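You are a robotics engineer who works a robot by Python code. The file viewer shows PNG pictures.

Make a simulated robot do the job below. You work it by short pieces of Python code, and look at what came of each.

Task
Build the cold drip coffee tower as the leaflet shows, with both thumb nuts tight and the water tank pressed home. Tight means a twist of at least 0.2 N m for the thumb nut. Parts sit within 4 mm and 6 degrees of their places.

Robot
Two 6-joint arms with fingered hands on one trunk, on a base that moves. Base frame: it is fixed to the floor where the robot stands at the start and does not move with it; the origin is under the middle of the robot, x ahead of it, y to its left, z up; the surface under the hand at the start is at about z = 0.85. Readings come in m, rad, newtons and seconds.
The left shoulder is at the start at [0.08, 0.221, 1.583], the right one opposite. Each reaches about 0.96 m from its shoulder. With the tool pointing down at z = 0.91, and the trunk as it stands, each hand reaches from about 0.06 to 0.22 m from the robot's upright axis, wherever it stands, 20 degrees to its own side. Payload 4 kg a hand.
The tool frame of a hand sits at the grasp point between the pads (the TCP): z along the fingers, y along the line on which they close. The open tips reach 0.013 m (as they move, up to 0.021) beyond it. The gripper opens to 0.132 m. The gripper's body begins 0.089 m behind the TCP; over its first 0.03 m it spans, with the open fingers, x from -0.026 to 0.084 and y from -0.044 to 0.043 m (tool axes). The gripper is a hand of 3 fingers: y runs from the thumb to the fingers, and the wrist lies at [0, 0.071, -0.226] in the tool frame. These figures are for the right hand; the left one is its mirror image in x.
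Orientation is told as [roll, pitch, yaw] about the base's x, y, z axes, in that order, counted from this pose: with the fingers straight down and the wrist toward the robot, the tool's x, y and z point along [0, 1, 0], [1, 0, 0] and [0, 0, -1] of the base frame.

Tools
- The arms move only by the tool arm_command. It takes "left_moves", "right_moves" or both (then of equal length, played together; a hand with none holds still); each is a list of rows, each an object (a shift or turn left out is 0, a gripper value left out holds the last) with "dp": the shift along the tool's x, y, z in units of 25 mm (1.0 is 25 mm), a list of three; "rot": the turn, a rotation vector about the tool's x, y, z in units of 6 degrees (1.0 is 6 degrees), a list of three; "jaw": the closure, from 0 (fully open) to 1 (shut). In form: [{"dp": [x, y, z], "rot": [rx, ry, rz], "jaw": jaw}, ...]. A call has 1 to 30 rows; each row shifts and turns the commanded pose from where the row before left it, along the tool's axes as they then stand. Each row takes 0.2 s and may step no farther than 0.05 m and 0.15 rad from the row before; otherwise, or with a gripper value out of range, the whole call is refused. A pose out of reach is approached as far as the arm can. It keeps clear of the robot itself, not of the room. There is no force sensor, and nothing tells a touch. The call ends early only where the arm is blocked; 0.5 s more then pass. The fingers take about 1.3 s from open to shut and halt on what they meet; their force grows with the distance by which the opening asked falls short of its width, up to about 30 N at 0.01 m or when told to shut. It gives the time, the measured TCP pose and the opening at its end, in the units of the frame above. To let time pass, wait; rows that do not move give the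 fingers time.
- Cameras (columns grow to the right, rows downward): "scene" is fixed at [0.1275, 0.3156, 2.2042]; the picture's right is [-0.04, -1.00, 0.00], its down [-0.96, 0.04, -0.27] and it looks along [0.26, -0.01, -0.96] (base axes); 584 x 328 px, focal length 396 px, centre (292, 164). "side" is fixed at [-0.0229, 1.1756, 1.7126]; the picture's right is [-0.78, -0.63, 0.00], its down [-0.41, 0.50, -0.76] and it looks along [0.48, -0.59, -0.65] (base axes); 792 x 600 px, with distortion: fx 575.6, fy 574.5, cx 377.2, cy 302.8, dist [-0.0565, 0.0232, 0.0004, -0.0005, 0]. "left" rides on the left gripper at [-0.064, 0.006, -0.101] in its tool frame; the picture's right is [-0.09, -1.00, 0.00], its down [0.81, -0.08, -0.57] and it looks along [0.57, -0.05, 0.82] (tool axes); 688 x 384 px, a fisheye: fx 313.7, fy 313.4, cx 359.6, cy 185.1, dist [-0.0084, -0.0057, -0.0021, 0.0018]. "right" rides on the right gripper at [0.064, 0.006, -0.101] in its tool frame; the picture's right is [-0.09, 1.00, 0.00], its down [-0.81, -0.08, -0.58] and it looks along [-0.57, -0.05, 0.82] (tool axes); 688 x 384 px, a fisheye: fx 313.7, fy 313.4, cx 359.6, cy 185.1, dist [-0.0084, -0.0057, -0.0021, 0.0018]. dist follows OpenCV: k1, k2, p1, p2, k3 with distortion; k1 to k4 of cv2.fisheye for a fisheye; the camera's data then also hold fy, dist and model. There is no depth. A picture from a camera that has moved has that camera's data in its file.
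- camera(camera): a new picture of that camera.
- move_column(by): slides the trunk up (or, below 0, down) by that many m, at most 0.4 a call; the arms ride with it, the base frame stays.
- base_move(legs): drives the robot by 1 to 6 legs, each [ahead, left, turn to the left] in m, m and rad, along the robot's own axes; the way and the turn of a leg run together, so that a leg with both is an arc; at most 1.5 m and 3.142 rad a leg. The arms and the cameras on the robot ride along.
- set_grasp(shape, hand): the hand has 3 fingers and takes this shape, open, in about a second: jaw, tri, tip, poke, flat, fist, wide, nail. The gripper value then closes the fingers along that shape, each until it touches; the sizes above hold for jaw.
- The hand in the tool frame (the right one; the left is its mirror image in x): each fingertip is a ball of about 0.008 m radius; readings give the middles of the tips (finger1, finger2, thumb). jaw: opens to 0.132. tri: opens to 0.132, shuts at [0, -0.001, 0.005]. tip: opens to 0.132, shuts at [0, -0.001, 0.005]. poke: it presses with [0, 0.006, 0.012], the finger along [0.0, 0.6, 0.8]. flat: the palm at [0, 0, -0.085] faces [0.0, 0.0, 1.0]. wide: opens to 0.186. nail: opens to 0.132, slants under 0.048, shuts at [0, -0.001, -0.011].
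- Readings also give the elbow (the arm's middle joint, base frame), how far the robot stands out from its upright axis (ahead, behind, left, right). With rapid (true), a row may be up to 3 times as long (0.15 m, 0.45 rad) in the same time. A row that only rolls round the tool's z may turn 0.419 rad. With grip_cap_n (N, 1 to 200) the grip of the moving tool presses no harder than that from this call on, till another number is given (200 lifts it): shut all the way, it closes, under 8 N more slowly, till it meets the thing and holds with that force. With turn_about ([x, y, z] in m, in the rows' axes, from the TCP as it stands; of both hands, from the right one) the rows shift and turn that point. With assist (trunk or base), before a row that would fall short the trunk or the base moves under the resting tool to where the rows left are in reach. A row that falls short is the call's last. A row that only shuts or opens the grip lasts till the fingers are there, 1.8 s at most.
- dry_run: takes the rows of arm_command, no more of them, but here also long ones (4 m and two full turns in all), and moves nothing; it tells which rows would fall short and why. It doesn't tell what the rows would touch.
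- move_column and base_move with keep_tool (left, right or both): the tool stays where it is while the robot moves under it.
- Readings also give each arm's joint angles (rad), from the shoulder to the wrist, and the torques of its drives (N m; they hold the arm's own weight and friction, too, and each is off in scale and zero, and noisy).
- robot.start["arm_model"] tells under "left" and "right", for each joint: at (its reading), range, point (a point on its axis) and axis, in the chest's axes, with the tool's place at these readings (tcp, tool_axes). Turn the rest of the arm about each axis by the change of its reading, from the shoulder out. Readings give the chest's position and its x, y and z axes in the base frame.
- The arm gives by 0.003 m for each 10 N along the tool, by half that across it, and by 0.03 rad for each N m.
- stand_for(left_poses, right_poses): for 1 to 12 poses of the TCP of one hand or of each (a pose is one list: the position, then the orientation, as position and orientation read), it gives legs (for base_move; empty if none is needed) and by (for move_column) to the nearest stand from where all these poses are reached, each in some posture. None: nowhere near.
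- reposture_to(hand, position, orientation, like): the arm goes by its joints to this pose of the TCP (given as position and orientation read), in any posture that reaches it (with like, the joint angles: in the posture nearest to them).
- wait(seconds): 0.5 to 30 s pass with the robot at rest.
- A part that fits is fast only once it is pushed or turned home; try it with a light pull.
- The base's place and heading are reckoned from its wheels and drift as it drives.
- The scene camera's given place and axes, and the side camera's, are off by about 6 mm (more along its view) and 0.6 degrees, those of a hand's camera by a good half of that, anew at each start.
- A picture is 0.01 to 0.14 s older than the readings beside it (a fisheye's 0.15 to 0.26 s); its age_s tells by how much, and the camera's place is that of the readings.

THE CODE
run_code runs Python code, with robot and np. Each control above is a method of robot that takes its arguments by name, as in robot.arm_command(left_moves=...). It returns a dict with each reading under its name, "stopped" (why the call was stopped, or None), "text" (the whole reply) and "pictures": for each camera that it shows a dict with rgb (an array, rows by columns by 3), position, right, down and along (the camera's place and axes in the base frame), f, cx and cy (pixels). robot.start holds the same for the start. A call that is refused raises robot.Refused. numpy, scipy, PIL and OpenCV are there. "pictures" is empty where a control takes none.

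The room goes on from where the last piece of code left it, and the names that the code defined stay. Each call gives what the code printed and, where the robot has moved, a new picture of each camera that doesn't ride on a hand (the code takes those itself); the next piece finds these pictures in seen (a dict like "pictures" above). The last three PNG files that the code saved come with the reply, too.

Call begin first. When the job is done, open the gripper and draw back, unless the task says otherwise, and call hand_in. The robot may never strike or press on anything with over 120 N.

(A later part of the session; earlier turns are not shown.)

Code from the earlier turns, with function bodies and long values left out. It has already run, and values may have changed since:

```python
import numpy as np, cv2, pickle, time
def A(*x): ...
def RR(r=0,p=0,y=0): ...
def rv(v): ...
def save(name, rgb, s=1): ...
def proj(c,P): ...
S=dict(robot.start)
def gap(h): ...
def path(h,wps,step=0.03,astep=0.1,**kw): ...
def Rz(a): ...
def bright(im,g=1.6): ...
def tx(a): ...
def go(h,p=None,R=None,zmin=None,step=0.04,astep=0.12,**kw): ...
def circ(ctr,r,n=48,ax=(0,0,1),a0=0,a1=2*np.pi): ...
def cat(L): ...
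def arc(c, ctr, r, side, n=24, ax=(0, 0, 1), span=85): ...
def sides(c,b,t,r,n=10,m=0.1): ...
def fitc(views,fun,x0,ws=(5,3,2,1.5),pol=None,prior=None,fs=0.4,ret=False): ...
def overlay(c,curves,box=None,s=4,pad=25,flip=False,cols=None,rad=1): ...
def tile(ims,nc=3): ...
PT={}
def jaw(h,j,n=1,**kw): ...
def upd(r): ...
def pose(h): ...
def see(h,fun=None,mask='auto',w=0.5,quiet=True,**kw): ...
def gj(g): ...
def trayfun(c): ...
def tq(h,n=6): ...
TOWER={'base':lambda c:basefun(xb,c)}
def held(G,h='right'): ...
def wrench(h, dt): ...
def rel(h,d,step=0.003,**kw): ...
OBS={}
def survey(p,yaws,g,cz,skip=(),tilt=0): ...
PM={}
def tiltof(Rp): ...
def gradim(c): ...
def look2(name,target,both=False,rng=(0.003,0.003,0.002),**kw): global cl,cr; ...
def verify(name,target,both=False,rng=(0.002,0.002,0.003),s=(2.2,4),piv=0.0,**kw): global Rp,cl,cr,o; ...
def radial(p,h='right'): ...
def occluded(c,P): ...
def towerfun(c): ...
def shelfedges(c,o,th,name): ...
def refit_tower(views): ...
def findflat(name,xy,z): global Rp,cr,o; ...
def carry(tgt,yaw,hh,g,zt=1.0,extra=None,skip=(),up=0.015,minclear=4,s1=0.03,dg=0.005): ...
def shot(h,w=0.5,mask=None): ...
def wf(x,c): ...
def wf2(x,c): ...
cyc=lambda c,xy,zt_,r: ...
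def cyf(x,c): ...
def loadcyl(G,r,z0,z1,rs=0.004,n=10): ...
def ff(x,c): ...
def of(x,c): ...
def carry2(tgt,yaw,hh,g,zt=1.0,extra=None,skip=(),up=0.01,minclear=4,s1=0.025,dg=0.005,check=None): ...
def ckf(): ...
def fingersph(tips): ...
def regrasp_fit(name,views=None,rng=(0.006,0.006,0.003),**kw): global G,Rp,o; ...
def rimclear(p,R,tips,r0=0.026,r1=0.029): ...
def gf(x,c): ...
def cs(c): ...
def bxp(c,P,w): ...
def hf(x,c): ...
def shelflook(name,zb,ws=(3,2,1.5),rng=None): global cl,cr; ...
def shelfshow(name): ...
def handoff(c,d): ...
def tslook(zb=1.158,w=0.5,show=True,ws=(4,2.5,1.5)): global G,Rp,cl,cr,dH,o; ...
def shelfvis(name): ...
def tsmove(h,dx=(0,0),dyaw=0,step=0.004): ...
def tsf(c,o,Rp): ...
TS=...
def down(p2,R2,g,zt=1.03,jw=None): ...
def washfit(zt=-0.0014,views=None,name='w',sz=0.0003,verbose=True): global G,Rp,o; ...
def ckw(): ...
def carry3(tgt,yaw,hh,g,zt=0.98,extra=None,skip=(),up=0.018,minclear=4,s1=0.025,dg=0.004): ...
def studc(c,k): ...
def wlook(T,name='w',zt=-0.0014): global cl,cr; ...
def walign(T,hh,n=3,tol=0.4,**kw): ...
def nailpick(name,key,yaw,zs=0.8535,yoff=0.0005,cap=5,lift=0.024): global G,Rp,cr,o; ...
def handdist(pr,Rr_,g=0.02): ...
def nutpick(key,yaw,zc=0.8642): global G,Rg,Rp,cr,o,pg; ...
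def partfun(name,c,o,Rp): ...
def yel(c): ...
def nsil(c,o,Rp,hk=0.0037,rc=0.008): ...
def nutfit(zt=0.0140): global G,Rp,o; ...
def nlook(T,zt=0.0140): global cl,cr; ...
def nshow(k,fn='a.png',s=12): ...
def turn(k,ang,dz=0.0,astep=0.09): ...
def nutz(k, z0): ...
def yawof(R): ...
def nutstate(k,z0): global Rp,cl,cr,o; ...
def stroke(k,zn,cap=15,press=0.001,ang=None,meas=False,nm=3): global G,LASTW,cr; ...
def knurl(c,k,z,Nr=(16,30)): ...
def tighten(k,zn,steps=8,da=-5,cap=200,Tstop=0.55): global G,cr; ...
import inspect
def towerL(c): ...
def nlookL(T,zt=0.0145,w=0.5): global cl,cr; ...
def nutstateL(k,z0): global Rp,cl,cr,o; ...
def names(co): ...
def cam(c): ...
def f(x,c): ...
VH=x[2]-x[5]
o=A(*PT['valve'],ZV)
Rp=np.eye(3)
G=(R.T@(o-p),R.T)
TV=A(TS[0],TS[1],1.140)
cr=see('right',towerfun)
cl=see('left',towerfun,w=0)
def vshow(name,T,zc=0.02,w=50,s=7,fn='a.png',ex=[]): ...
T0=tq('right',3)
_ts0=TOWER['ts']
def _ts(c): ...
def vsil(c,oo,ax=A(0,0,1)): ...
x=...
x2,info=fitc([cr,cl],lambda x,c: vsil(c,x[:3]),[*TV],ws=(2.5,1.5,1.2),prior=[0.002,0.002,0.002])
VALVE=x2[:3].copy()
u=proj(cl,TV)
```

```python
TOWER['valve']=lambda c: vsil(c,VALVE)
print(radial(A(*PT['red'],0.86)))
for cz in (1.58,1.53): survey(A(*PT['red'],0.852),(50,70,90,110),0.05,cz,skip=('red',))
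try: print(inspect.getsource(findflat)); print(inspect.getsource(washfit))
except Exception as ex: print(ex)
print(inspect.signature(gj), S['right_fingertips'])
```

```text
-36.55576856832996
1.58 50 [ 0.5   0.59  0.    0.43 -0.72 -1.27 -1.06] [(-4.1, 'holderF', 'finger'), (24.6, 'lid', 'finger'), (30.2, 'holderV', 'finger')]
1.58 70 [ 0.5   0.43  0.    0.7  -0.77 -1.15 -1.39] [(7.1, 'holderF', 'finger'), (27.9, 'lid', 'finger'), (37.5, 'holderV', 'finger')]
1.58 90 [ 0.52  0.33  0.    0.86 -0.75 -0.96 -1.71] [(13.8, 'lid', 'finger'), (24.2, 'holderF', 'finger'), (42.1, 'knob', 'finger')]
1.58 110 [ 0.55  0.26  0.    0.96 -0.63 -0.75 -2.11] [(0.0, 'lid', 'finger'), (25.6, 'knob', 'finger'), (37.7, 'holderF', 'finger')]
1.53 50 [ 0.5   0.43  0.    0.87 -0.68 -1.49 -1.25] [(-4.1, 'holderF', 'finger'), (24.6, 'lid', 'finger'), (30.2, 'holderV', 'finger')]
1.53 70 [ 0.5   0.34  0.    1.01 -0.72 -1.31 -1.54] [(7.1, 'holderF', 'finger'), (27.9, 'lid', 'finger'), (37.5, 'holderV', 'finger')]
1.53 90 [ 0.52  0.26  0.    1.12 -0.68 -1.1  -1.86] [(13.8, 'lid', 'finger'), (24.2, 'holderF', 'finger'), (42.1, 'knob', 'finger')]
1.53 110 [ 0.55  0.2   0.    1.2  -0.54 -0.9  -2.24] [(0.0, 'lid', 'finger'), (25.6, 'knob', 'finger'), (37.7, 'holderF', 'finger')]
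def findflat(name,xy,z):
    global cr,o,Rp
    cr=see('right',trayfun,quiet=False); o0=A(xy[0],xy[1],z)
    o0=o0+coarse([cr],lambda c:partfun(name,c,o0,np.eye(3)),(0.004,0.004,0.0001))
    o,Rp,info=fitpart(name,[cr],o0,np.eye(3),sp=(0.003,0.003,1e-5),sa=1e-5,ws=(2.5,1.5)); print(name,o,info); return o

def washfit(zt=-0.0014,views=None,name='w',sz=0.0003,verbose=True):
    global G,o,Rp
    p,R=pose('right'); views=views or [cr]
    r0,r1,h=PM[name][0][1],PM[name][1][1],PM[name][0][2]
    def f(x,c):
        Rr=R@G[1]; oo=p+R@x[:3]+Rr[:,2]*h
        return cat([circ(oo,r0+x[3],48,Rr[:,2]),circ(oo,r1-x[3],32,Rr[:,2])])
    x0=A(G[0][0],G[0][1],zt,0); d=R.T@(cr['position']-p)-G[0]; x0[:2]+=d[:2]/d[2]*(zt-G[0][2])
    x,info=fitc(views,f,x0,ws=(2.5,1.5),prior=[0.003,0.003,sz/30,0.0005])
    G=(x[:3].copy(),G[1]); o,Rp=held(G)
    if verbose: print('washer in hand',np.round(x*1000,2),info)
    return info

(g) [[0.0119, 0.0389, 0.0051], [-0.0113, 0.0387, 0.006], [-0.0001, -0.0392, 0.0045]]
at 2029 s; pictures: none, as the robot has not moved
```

```python
Rn=RR(0,0,84)@tx(-1.5); pn=A(*PT['red'],0.8535)
down(pn+A(0,0,0.075),Rn,0.062)
cr=see('right',trayfun); R1v=cr; print(cr['info'],np.round(cr['d']*1000,1))
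upd(robot.set_grasp(shape='nail',hand='right')); jaw('right',gj(0.034)); print(gap('right'),S['right_fingertips'])
go('right',pn+A(0,0,0.02),Rn,step=0.01)
cr=see('right',trayfun); R2v=cr; print(cr['info'],np.round(cr['d']*1000,1))
def f(x,c):
    oo=A(x[0],x[1],x[2]); return cat([circ(oo,x[3],48),circ(oo,x[4],40)])
x,info=fitc([R1v,R2v],f,[*PT['red'],0.8575,0.016,0.0088],ws=(3,2,1.5)); print(np.round(x,5),info)
save('a.png',tile([bright(overlay(c,[f(x,c)],s=6,pad=25,flip=True),1.2) for c in (R1v,R2v)],2))
save('b.png',bright(overlay(cr,[],box=(200,60,520,300),s=3,flip=True),1.1))
```

```text
plan True [ 0.52  0.26  0.    1.21 -0.65 -1.24 -1.84] [(12.7, 'nutR', 'finger'), (17.5, 'studR', 'finger'), (23.7, 'valveT', 'finger')]
(0.2, 159, 184) [ 0.2  0.  -0.4  0.3  0.4  0.5]
0.0347 [[0.0121, 0.0251, -0.0107], [-0.0116, 0.0252, -0.01], [0.0001, -0.0265, -0.0119]]
(0.21, 156, 184) [ 0.5 -1.  -0.1  0.  -0.2  0.2]
[ 0.5563 -0.2471  0.8575  0.0159  0.0088] (0.14, 172, 176)
at 2042 s; pictures: scene, side, a.png, b.png
```

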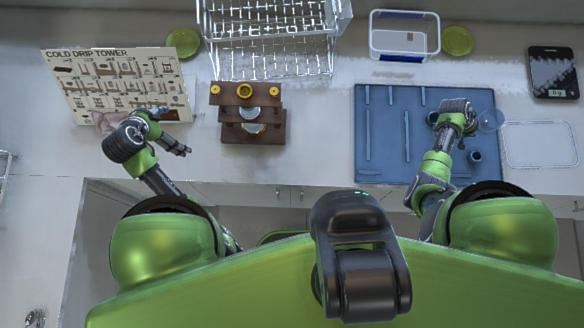

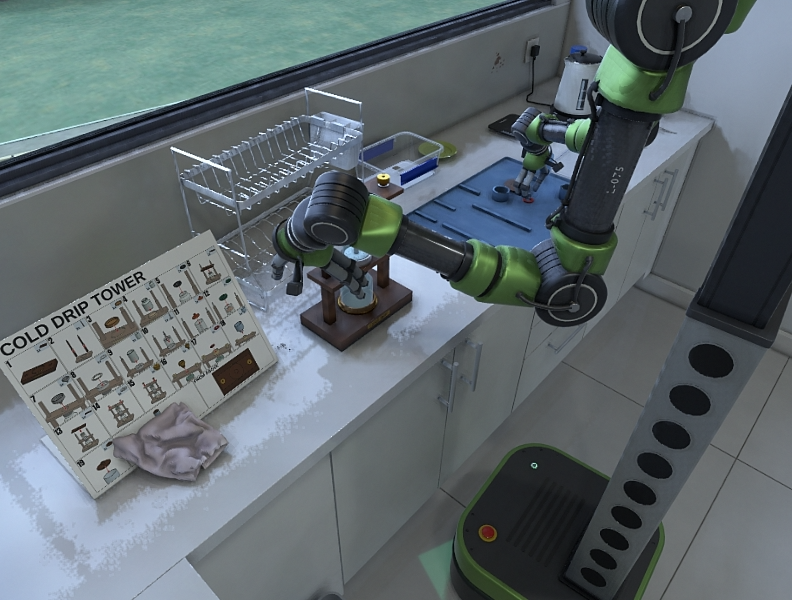

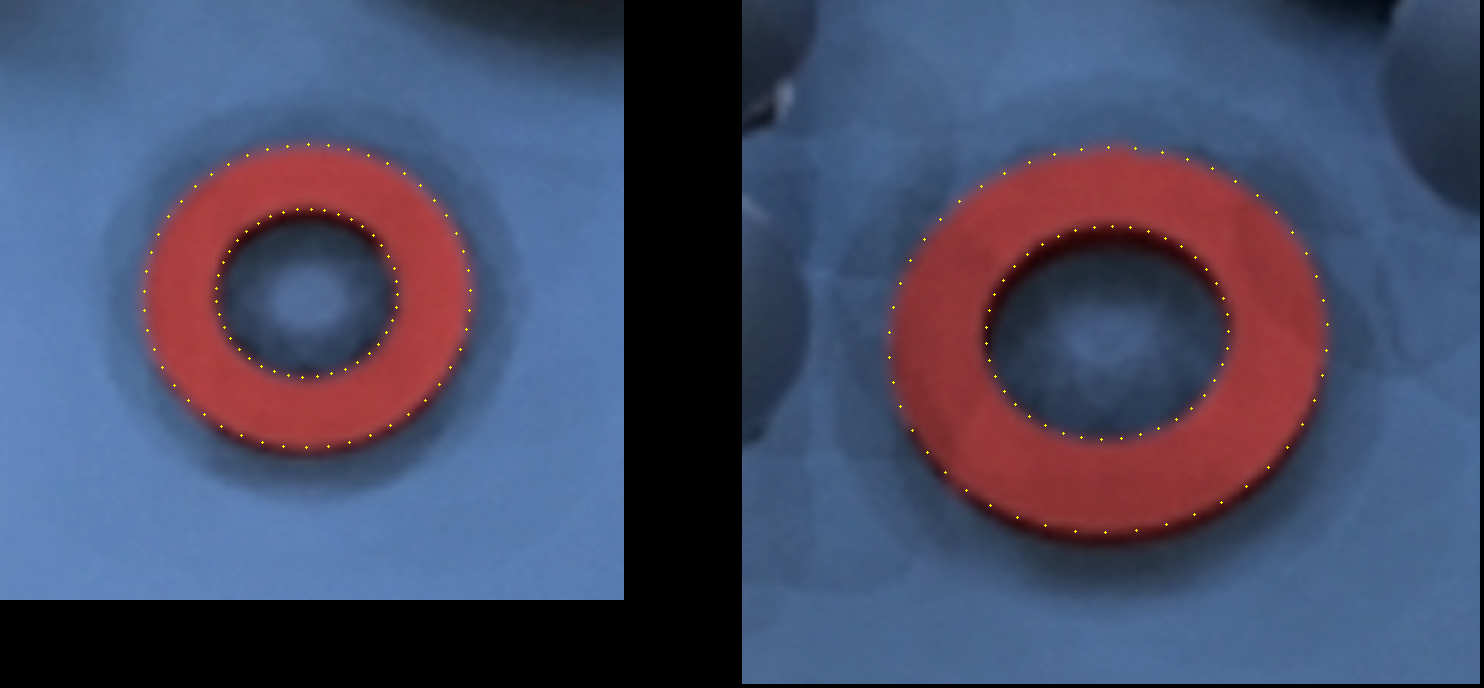

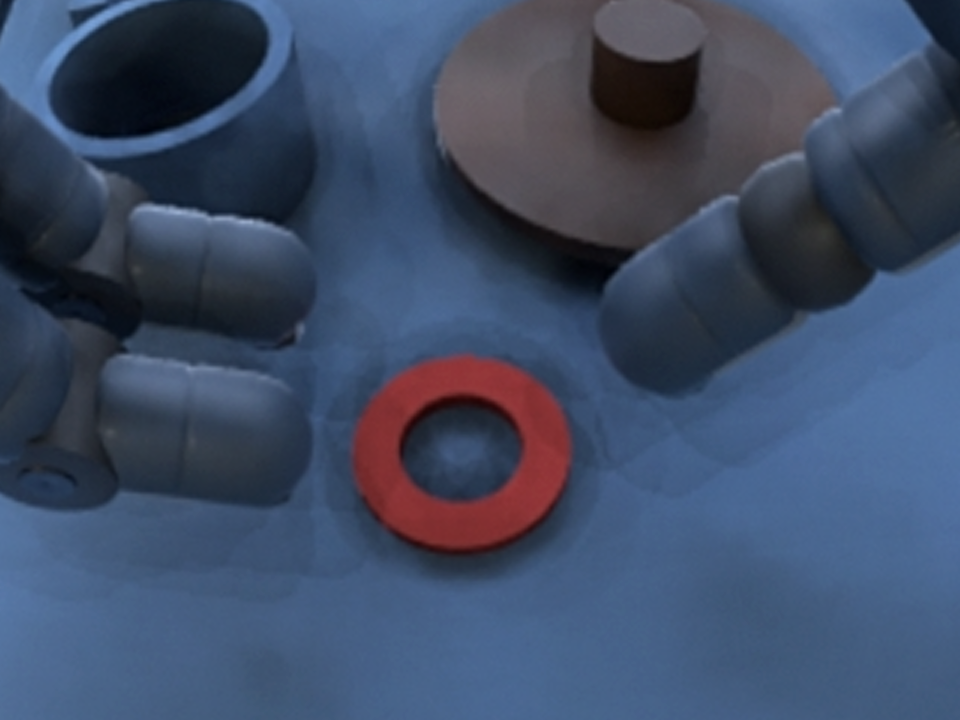

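```python
PT['red']=x[:2].copy(); PM['red']=[('full',0.0159,0.003),('full',0.0088,0.003)]
ztr=nailpick('red','red',84)
print(ztr,G)
```

```text
loc right [ 0.6 -1.  -0.3  0.2 -0.1  0. ] (0.24, 153, 184)
red [ 0.5563 -0.2471  0.8545] (0.14, 95, 96)
err [ 0.2669 -0.34    0.1068]
[ 0.5552 -0.2475  0.8533] [ 1.7 -0.5 -1.6] [-0.0107 -0.01   -0.0119]
[ 0.5556 -0.2467  0.8529] [-0.3  2.3 -1.8] [-0.0107 -0.01   -0.0119]
[ 0.5545 -0.2474  0.8535] [ 2.7  2.1 -7.3] [-0.0107 -0.01   -0.011 ]
loc right [ 1.1 -0.  -0.8  0.6  0.9 -0.4] (0.24, 153, 184)
red [ 0.5562 -0.2471  0.8545] (0.15, 96, 96)
[-0.0002  0.0008 -0.0016]
0.0219 [[0.0123, 0.0167, -0.0115], [-0.0117, 0.0177, -0.0104], [-0.0001, -0.0199, -0.0132]]
0.0204 [[0.0117, 0.0173, -0.0112], [-0.0121, 0.0175, -0.0106], [-0.0003, -0.0186, -0.0134]]
washer in hand [ 0.42 -2.3  -1.56  0.03] (0.47, 39, 80)
-0.0015571457872198726 (array([ 0.0004, -0.0023, -0.0016]), array([[-0.9943,  0.1068, -0.0063],
       [ 0.1066,  0.9942,  0.0158],
       [ 0.008 ,  0.0151, -0.9999]]))
at 2054 s; pictures: scene, side, a.png
```

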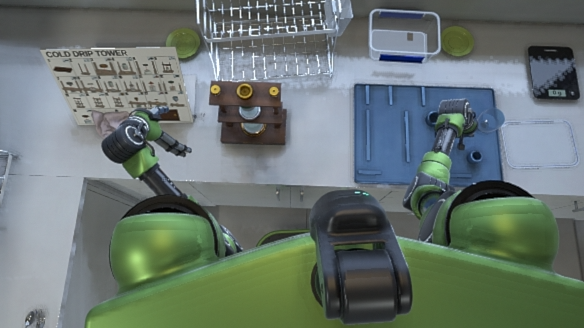

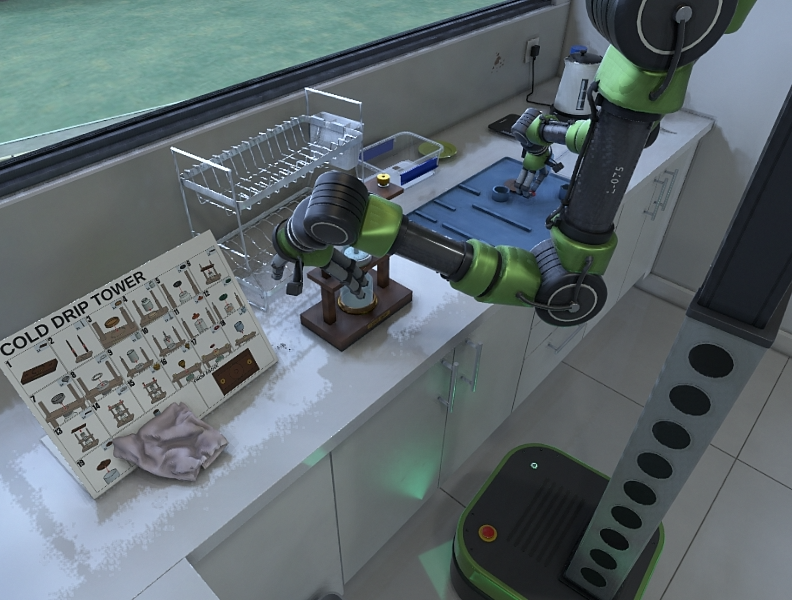

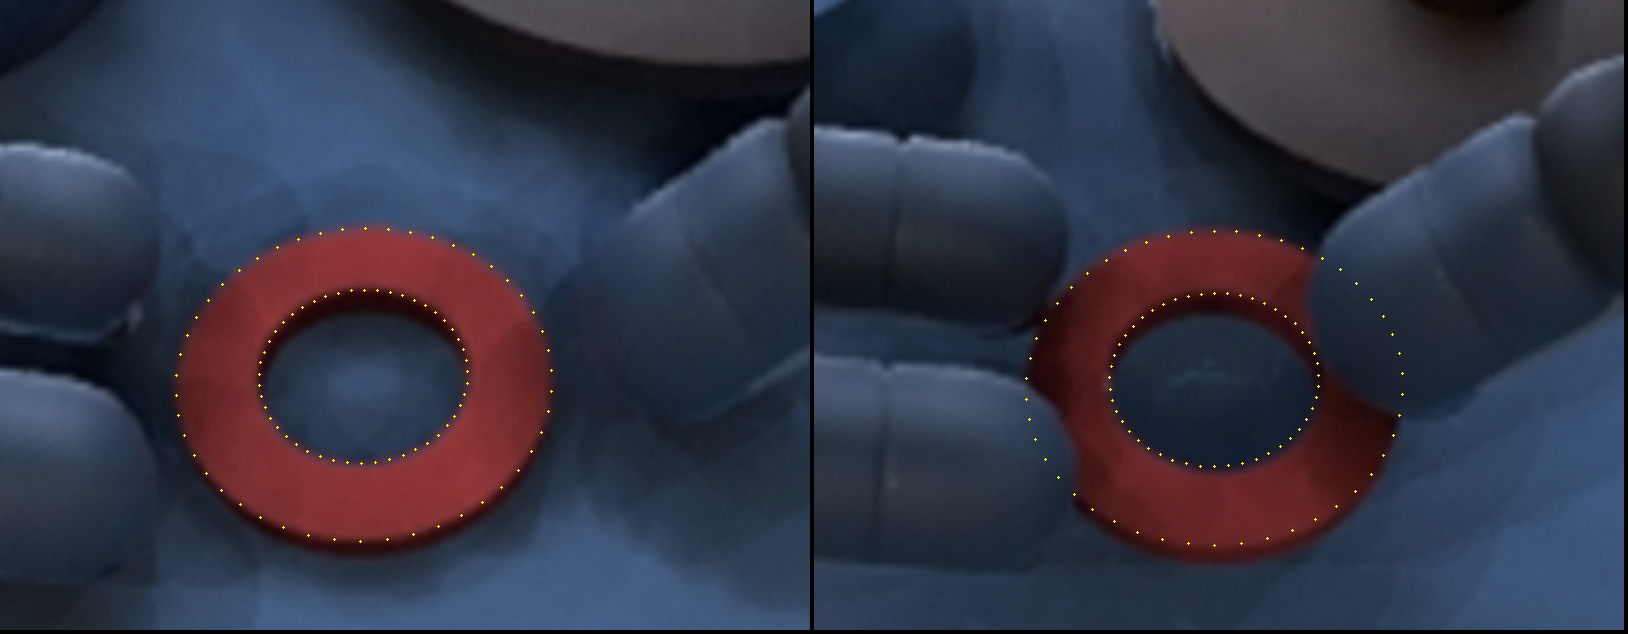

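```python
c0=cr
rel('right',A(0,0,0.03),0.02); p,R=pose('right')
path('right',[(p+A(-0.03,0.02,0),Rz(15)@R),(p,R),(p+A(0,0,-0.02),R)],0.025,0.09)
upd(robot.wait(seconds=2)); cr=see('right',trayfun); print(gap('right'),S['right_fingertips'])
def redfit(c,x0,prior):
    # ring pose in the tool frame from colour outline
    p,R=pose('right')
    def f(x,c):
        Rr=R@rv(A(x[3],x[4],0))@G[1]; ax=Rr[:,2]; oo=p+R@x[:3]
        return cat([arc(c,oo+ax*0.003,0.0159,-1,24,ax,span=60),arc(c,oo,0.0159,1,24,ax,span=50),arc(c,oo+ax*0.003,0.0088,1,20,ax,span=70),arc(c,oo,0.0088,-1,20,ax,span=60)])
    x,info=fitc([c],f,x0,ws=(2.5,1.5),prior=prior); return x,info,f
cr['mask']=None
x,info,f=redfit(cr,[*G[0],0,0],[0.003,0.003,0.003,0.1,0.1]); print(np.round(x[:3]*1000,2),np.degrees(x[3:]),info)
save('a.png',tile([bright(overlay(c0,[],box=(290,130,430,250),s=5.5,flip=True),1.2),bright(overlay(cr,[f(x,cr)],box=(290,130,430,250),s=5.5,flip=True),1.2)],2))
```

```text
0.0193 [[0.0117, 0.0173, -0.0112], [-0.0127, 0.0175, -0.0095], [-0.0003, -0.0186, -0.0134]]
[-0.8  -2.18  0.82] [-2.3892 -0.4594] (0.2, 79, 88)
at 2060 s; pictures: scene, side, a.png
```

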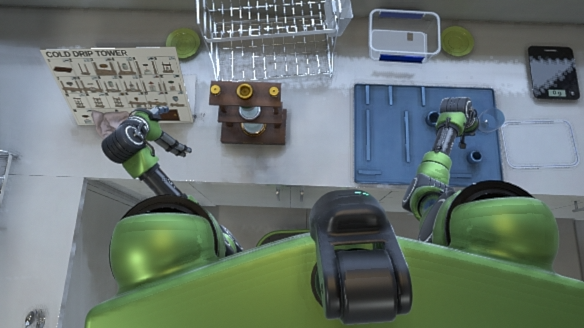

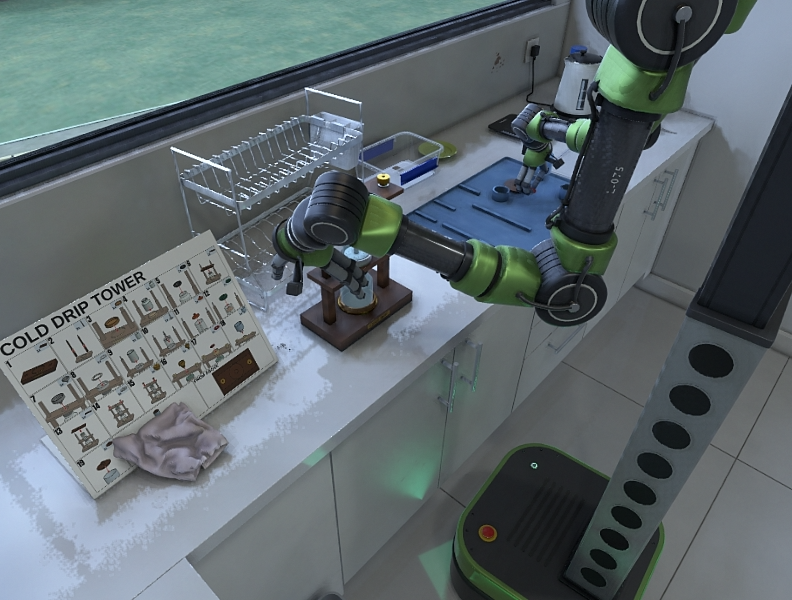

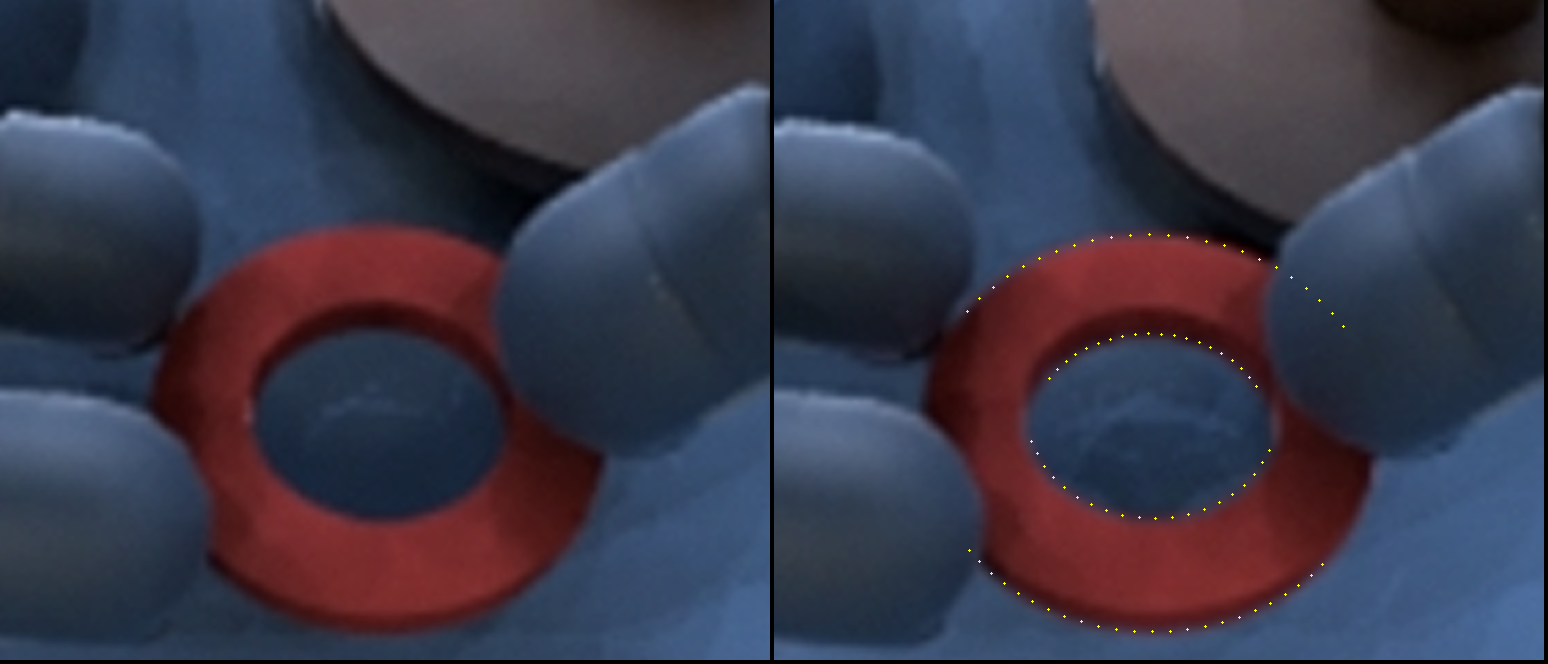

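```python
ims=[cr]
for i in range(2):
    p,R=pose('right')
    path('right',[(p+A(-0.03,0.02,0.02),Rz(15)@R),(p+A(0,0,0.02),R),(p,R)],0.025,0.09)
    upd(robot.wait(seconds=3)); cr=see('right',trayfun); ims.append(cr); cr['mask']=None
    x,info,f=redfit(cr,x,[0.003,0.003,0.003,0.1,0.1]); print(gap('right'),S['right_fingertips'],np.round(x[:3]*1000,2),np.degrees(x[3:]),info)
save('a.png',tile([bright(overlay(c,[],box=(290,130,430,250),s=3.7,flip=True),1.2) for c in ims],3))
```

```text
0.0181 [[0.012, 0.0166, -0.0102], [-0.0127, 0.0175, -0.0095], [0.0005, -0.0176, -0.0118]] [-0.69 -2.03  1.19] [-2.3612 -1.2684] (0.22, 80, 88)
0.0181 [[0.012, 0.0166, -0.0102], [-0.0127, 0.0175, -0.0095], [0.0005, -0.0176, -0.0118]] [-0.81 -2.01  1.4 ] [-2.4811 -1.3858] (0.2, 75, 88)
at 2071 s; pictures: scene, side, a.png
```

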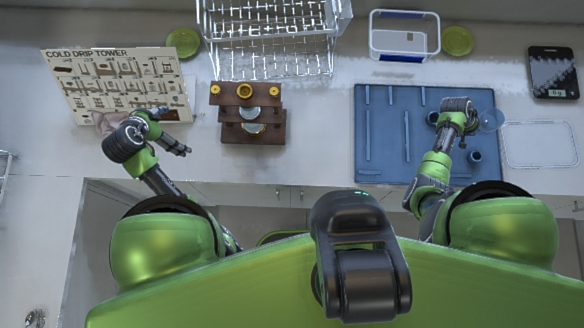

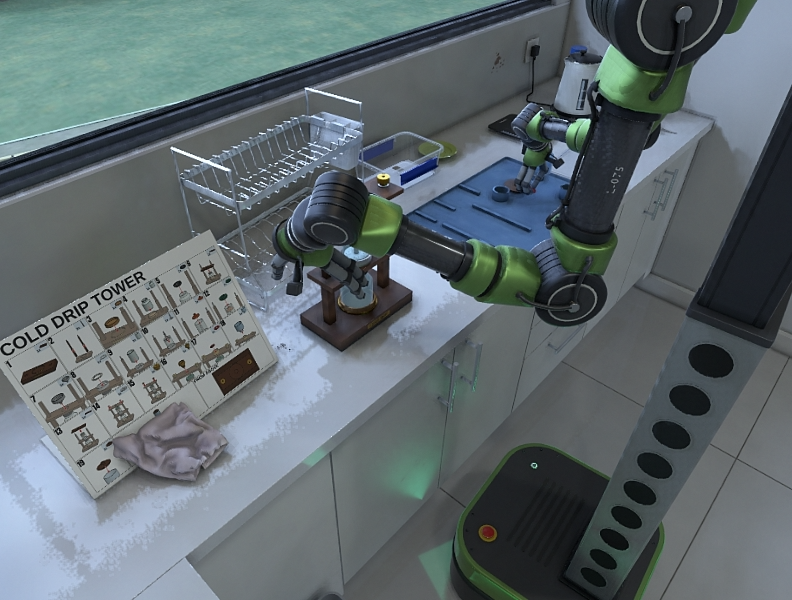

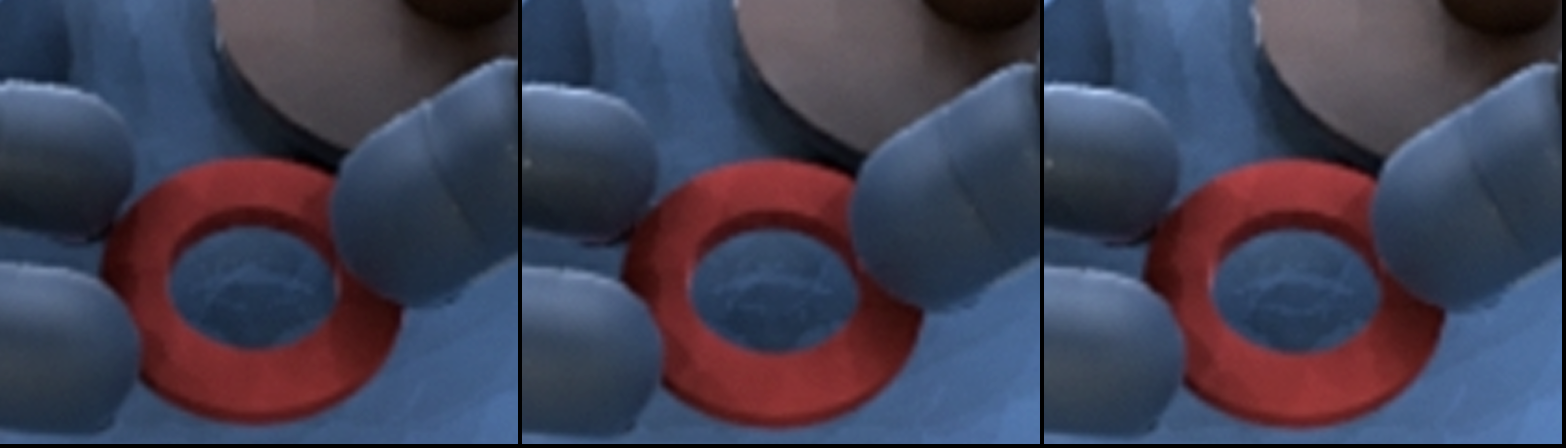

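```python
G=(A(-0.0005,-0.002,0.0008),rv(A(x[3],x[4],0)*0.5)@G[1])
TR=VALVE+A(0,0,VH)
ex=loadcyl(G,0.016,-0.001,0.007)
carry3(TR,172,0.014,0.03,zt=0.99,extra=ex,up=0.02,s1=0.02)
cr=see('right',towerfun); cl=see('left',towerfun,w=0); print(cr['info'],cl['info'],gap('right'),S['right_fingertips'])
o,Rp=held(G)
def rsil(c,oo,ax):
    if c['h']=='right': return cat([arc(c,oo+ax*0.003,0.0159,-1,24,ax,span=45),arc(c,oo,0.0159,1,24,ax,span=45),arc(c,oo+ax*0.003,0.0088,1,20,ax,span=70),arc(c,oo,0.0088,-1,20,ax,span=60)])
    return cat([arc(c,oo,0.0159,1,20,ax,span=80),arc(c,oo+ax*0.003,0.0159,-1,20,ax,span=80)])
def rshow(fn='a.png'):
    u=proj(cl,TR+A(0,0,0.004)); bx=(u[0]-33,u[1]-30,u[0]+33,u[1]+30)
    save(fn,tile([bright(overlay(cr,[rsil(cr,o,Rp[:,2]),circ(TR,0.0165,40),circ(TR,0.0221,40)],box=(290,115,430,265),s=5,flip=True),1.2),bright(overlay(cl,[rsil(cl,o,Rp[:,2]),vsil(cl,VALVE)],box=bx,s=12,flip=True),1.3)],2))
rshow(); print((o-TR)*1000)
```

```text
plan True [-0.78  0.6   0.    1.4  -0.55 -1.54 -2.33] [(3.1, 'valveT', 'finger'), (19.8, 'tsT', 'finger'), (21.3, 'nutR', 'finger')]
Traceback (most recent call last):
  File "code230", line 4, in <module>
    carry3(TR,172,0.014,0.03,zt=0.99,extra=ex,up=0.02,s1=0.02)
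    ~~~~~~^^^^^^^^^^^^^^^^^^^^^^^^^^^^^^^^^^^^^^^^^^^^^^^^^^^^
  File "code168", line 27, in carry3
    if not ok or pc_[0][0]<minclear: raise Exception('plan refused')
                                     ^^^^^^^^^^^^^^^^^^^^^^^^^^^^^^^
Exception: plan refused
at 2071 s; pictures: none, as the robot has not moved
```

```python
carry3(TR,172,0.014,0.03,zt=0.99,extra=ex,up=0.02,s1=0.02,minclear=2)
cr=see('right',towerfun); cl=see('left',towerfun,w=0); print(cr['info'],cl['info'],gap('right'),S['right_fingertips'])
o,Rp=held(G)
def rsil(c,oo,ax):
    if c['h']=='right': return cat([arc(c,oo+ax*0.003,0.0159,-1,24,ax,span=45),arc(c,oo,0.0159,1,24,ax,span=45),arc(c,oo+ax*0.003,0.0088,1,20,ax,span=70),arc(c,oo,0.0088,-1,20,ax,span=60)])
    return cat([arc(c,oo,0.0159,1,20,ax,span=80),arc(c,oo+ax*0.003,0.0159,-1,20,ax,span=80)])
def rshow(fn='a.png'):
    u=proj(cl,TR+A(0,0,0.004)); bx=(u[0]-33,u[1]-30,u[0]+33,u[1]+30)
    save(fn,tile([bright(overlay(cr,[rsil(cr,o,Rp[:,2]),circ(TR,0.0165,40),circ(TR,0.0221,40)],box=(290,115,430,265),s=5,flip=True),1.2),bright(overlay(cl,[rsil(cl,o,Rp[:,2]),vsil(cl,VALVE)],box=bx,s=12,flip=True),1.3)],2))
rshow(); print((o-TR)*1000)
```

```text
plan True [-0.78  0.6   0.    1.4  -0.55 -1.54 -2.33] [(3.1, 'valveT', 'finger'), (19.8, 'tsT', 'finger'), (21.3, 'nutR', 'finger')]
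(0.28, 84, 200) (0.33, 453, 667) 0.0186 [[0.012, 0.0166, -0.0102], [-0.0114, 0.0173, -0.0102], [0.0003, -0.0188, -0.0114]]
[ 1.4193 -1.2587 14.8093]
at 2084 s; pictures: scene, side, a.png
```

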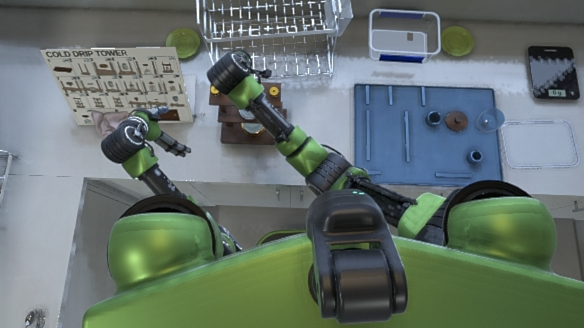

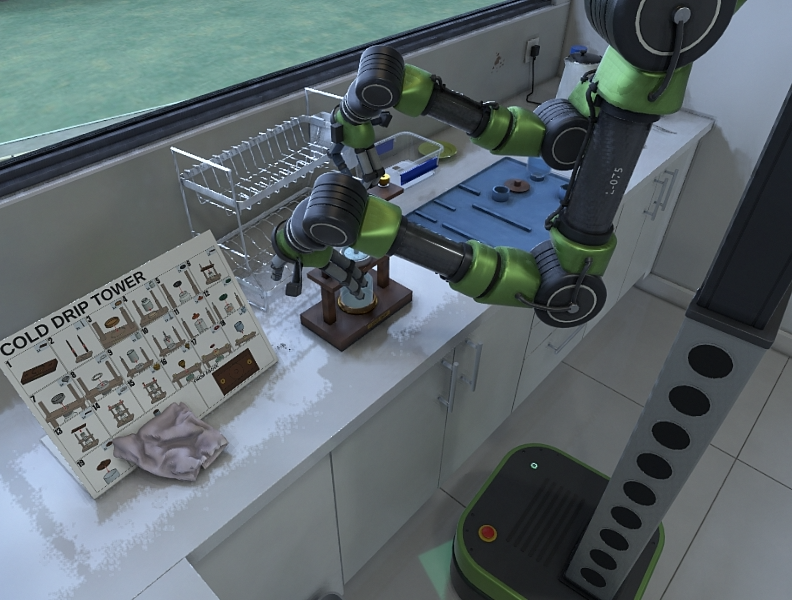

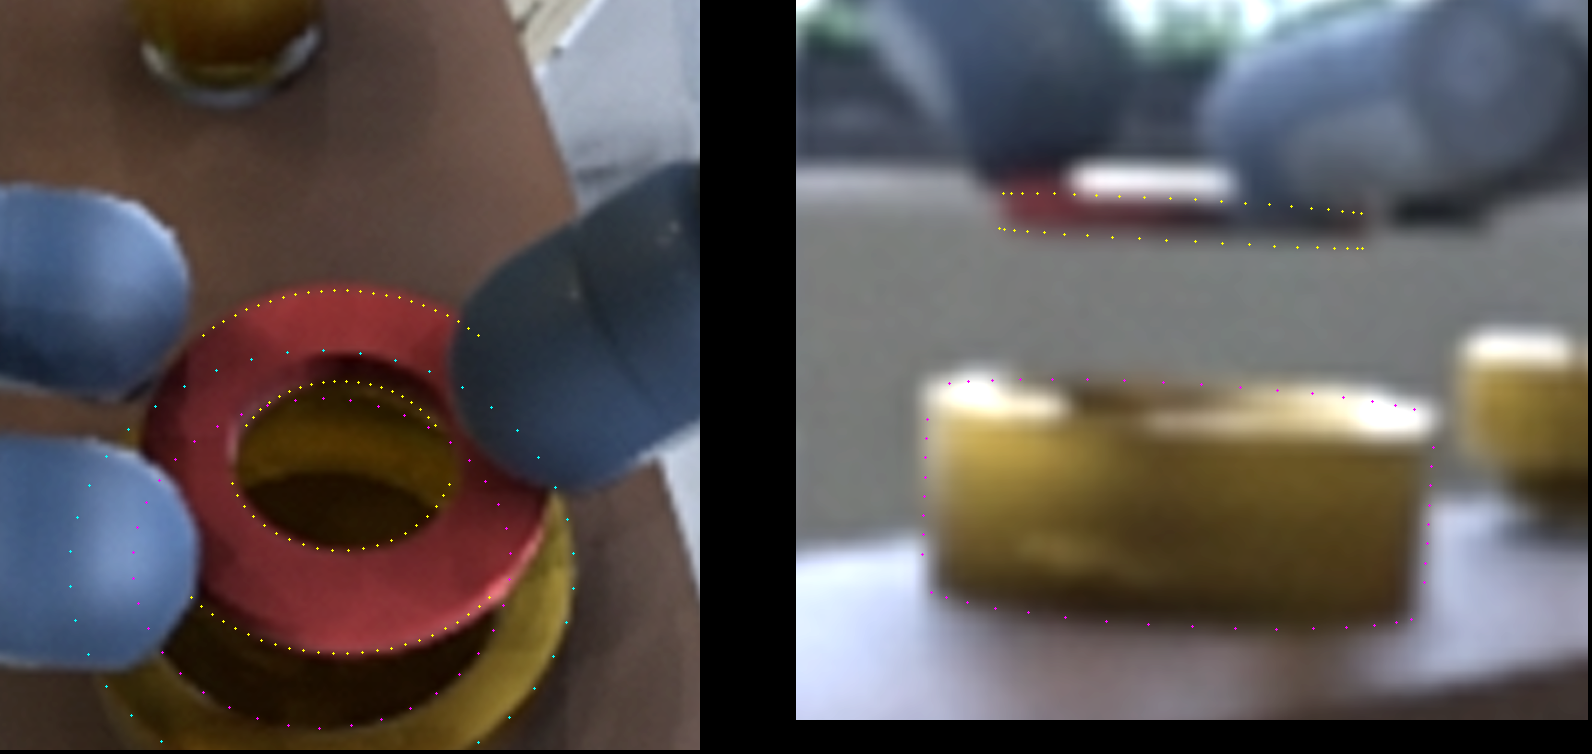

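```python
def rlook(show=True):
    global cr,cl,o,Rp,G
    def tf(c):
        P,T=towerfun(c)
        o0,R0_=held(G); poly=proj(c,np.vstack([circ(o0+A(0,0,z),0.0175,24)[0] for z in (0,0.003)])); hull=cv2.convexHull(poly.astype(np.float32))
        if not hasattr(tf,'k'):
            U=proj(c,P); tf.k=np.array([cv2.pointPolygonTest(hull,(float(a),float(b)),False)<0 if np.isfinite(a) else False for a,b in U])
        if len(tf.k)!=len(P):
            U=proj(c,P); tf.k=np.array([cv2.pointPolygonTest(hull,(float(a),float(b)),False)<0 if np.isfinite(a) else False for a,b in U])
        return P[tf.k],T[tf.k]
    cr=see('right',tf); cl=see('left',towerfun,w=0)
    p,R=pose('right'); o0,R0_=held(G); cr['mask']=None
    x,info=fitc([cr],lambda x,c: rsil(c,o0+x[:3],(rv(A(x[3],x[4],0))@R0_)[:,2]),[0,0,0,0,0],ws=(2.5,1.5),prior=[0.002,0.002,0.00001,0.003,0.003])
    o=o0+x[:3]; Rp=rv(A(x[3],x[4],0))@R0_; G=(R.T@(o-p),R.T@Rp); e=(o-TR)*1000
    print('offset',np.round(e,2),'G',np.round(G[0]*1000,1),'tilt',tiltof(Rp),info,cr['info'],gap('right'))
    if show: rshow()
    return e
G=(G[0]+A(0.0004,0,-0.0007),G[1])
e=rlook(False)
rel('right',-e/1000*A(0.9,0.9,1)+A(0,0,0.004),0.003); e=rlook()
```

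```text
offset [ 1.83 -1.9  15.51] G [-0.1 -2.6  0.1] tilt [ 0.   -1.06] (0.3, 73, 88) (0.28, 60, 139) 0.0186
offset [ 0.67 -0.6   4.19] G [-0.1 -2.5  0.1] tilt [ 0.05 -1.05] (0.3, 66, 88) (0.28, 55, 144) 0.0186
at 2087 s; pictures: scene, side, a.png
```

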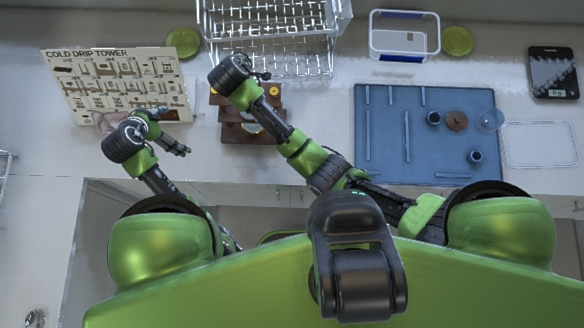

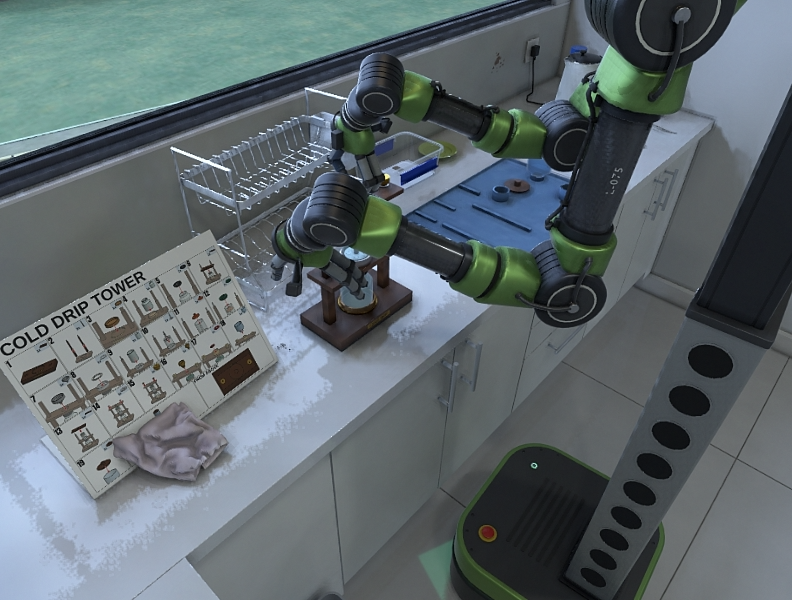

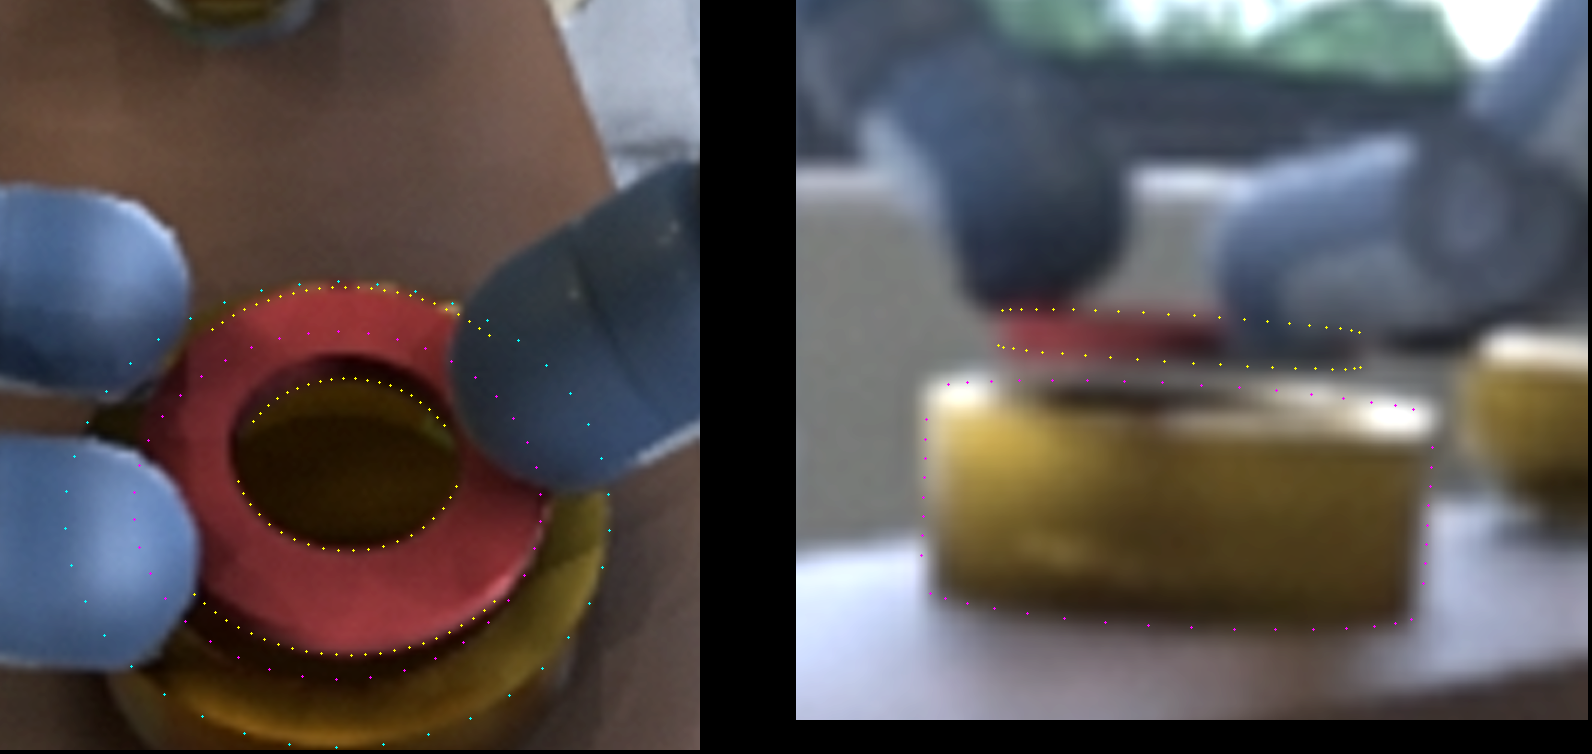

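```python
for i in range(4):
    rel('right',-e/1000*A(0.9,0.9,1)+A(0,0,0.0015),0.002); e=rlook()
    if np.hypot(*e[:2])<0.35: break
```

```text
offset [-0.74 -0.1   1.75] G [-0.2 -2.6  0.1] tilt [ 0.11 -1.36] (0.28, 78, 88) (0.2, 56, 148) 0.0186
offset [0.56 0.11 1.57] G [-0.1 -2.5  0.1] tilt [ 0.94 -1.37] (0.25, 76, 88) (0.26, 48, 148) 0.0186
offset [0.13 0.01 1.1 ] G [-0.2 -2.5  0.1] tilt [ 0.92 -1.84] (0.21, 73, 88) (0.35, 53, 154) 0.0187
at 2090 s; pictures: scene, side, a.png
```

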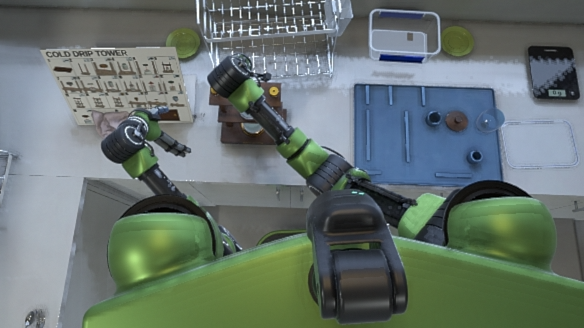

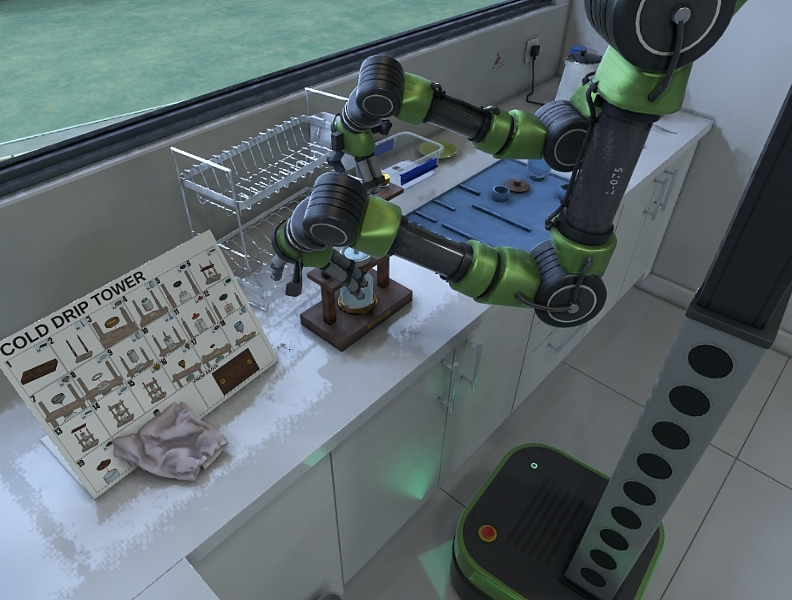

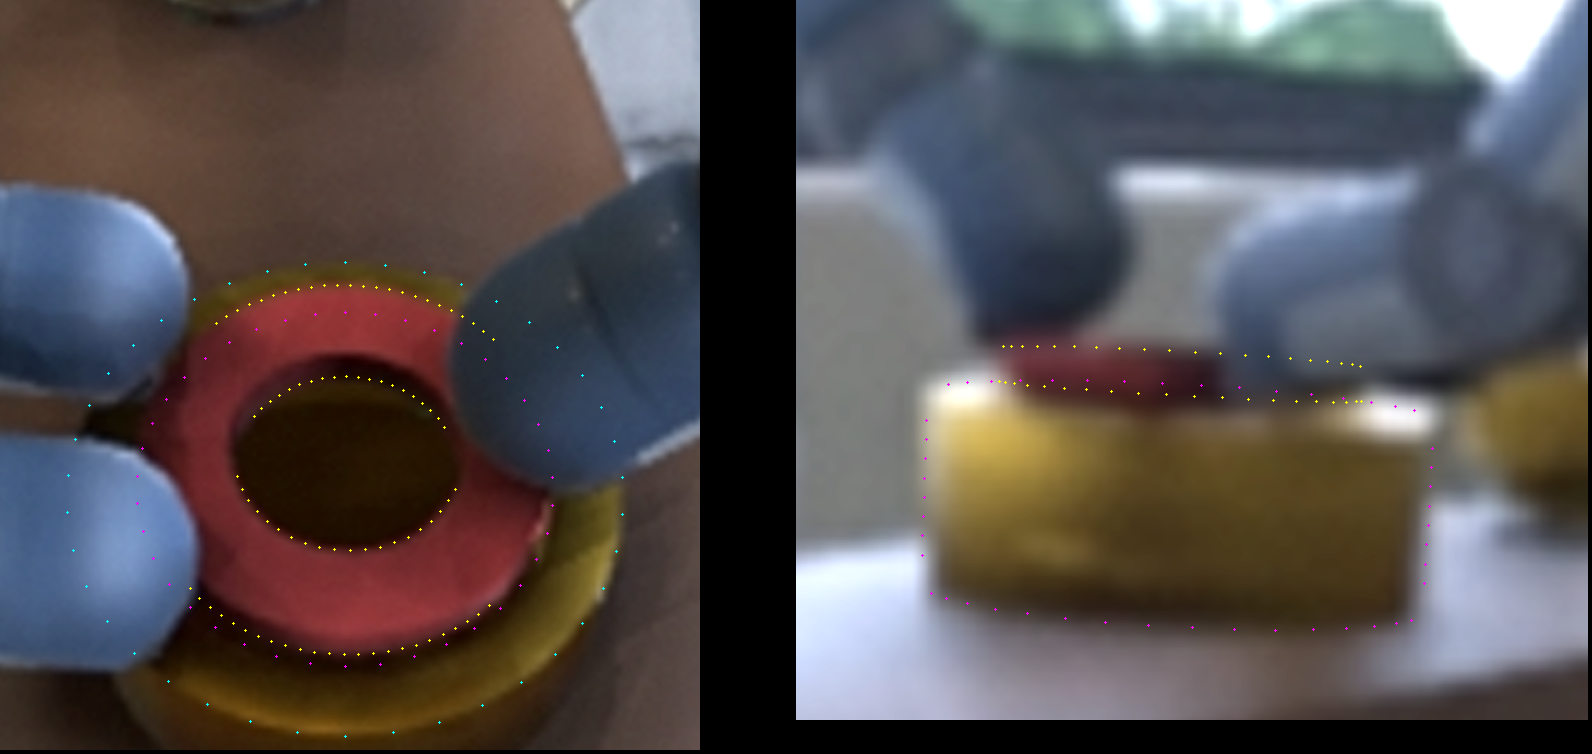

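```python
T0=tq('right',2)
rel('right',A(0,0,-0.0018),0.002); print(np.round(wrench('right',tq('right',2)-T0)[:3],1)); e=rlook()
```

```text
[-0.  -1.3 -0.3]
offset [-0.33 -0.22 -0.18] G [-0.3 -2.5  0.1] tilt [ 0.95 -1.87] (0.2, 65, 88) (0.22, 59, 136) 0.0187
at 2093 s; pictures: scene, side, a.png
```

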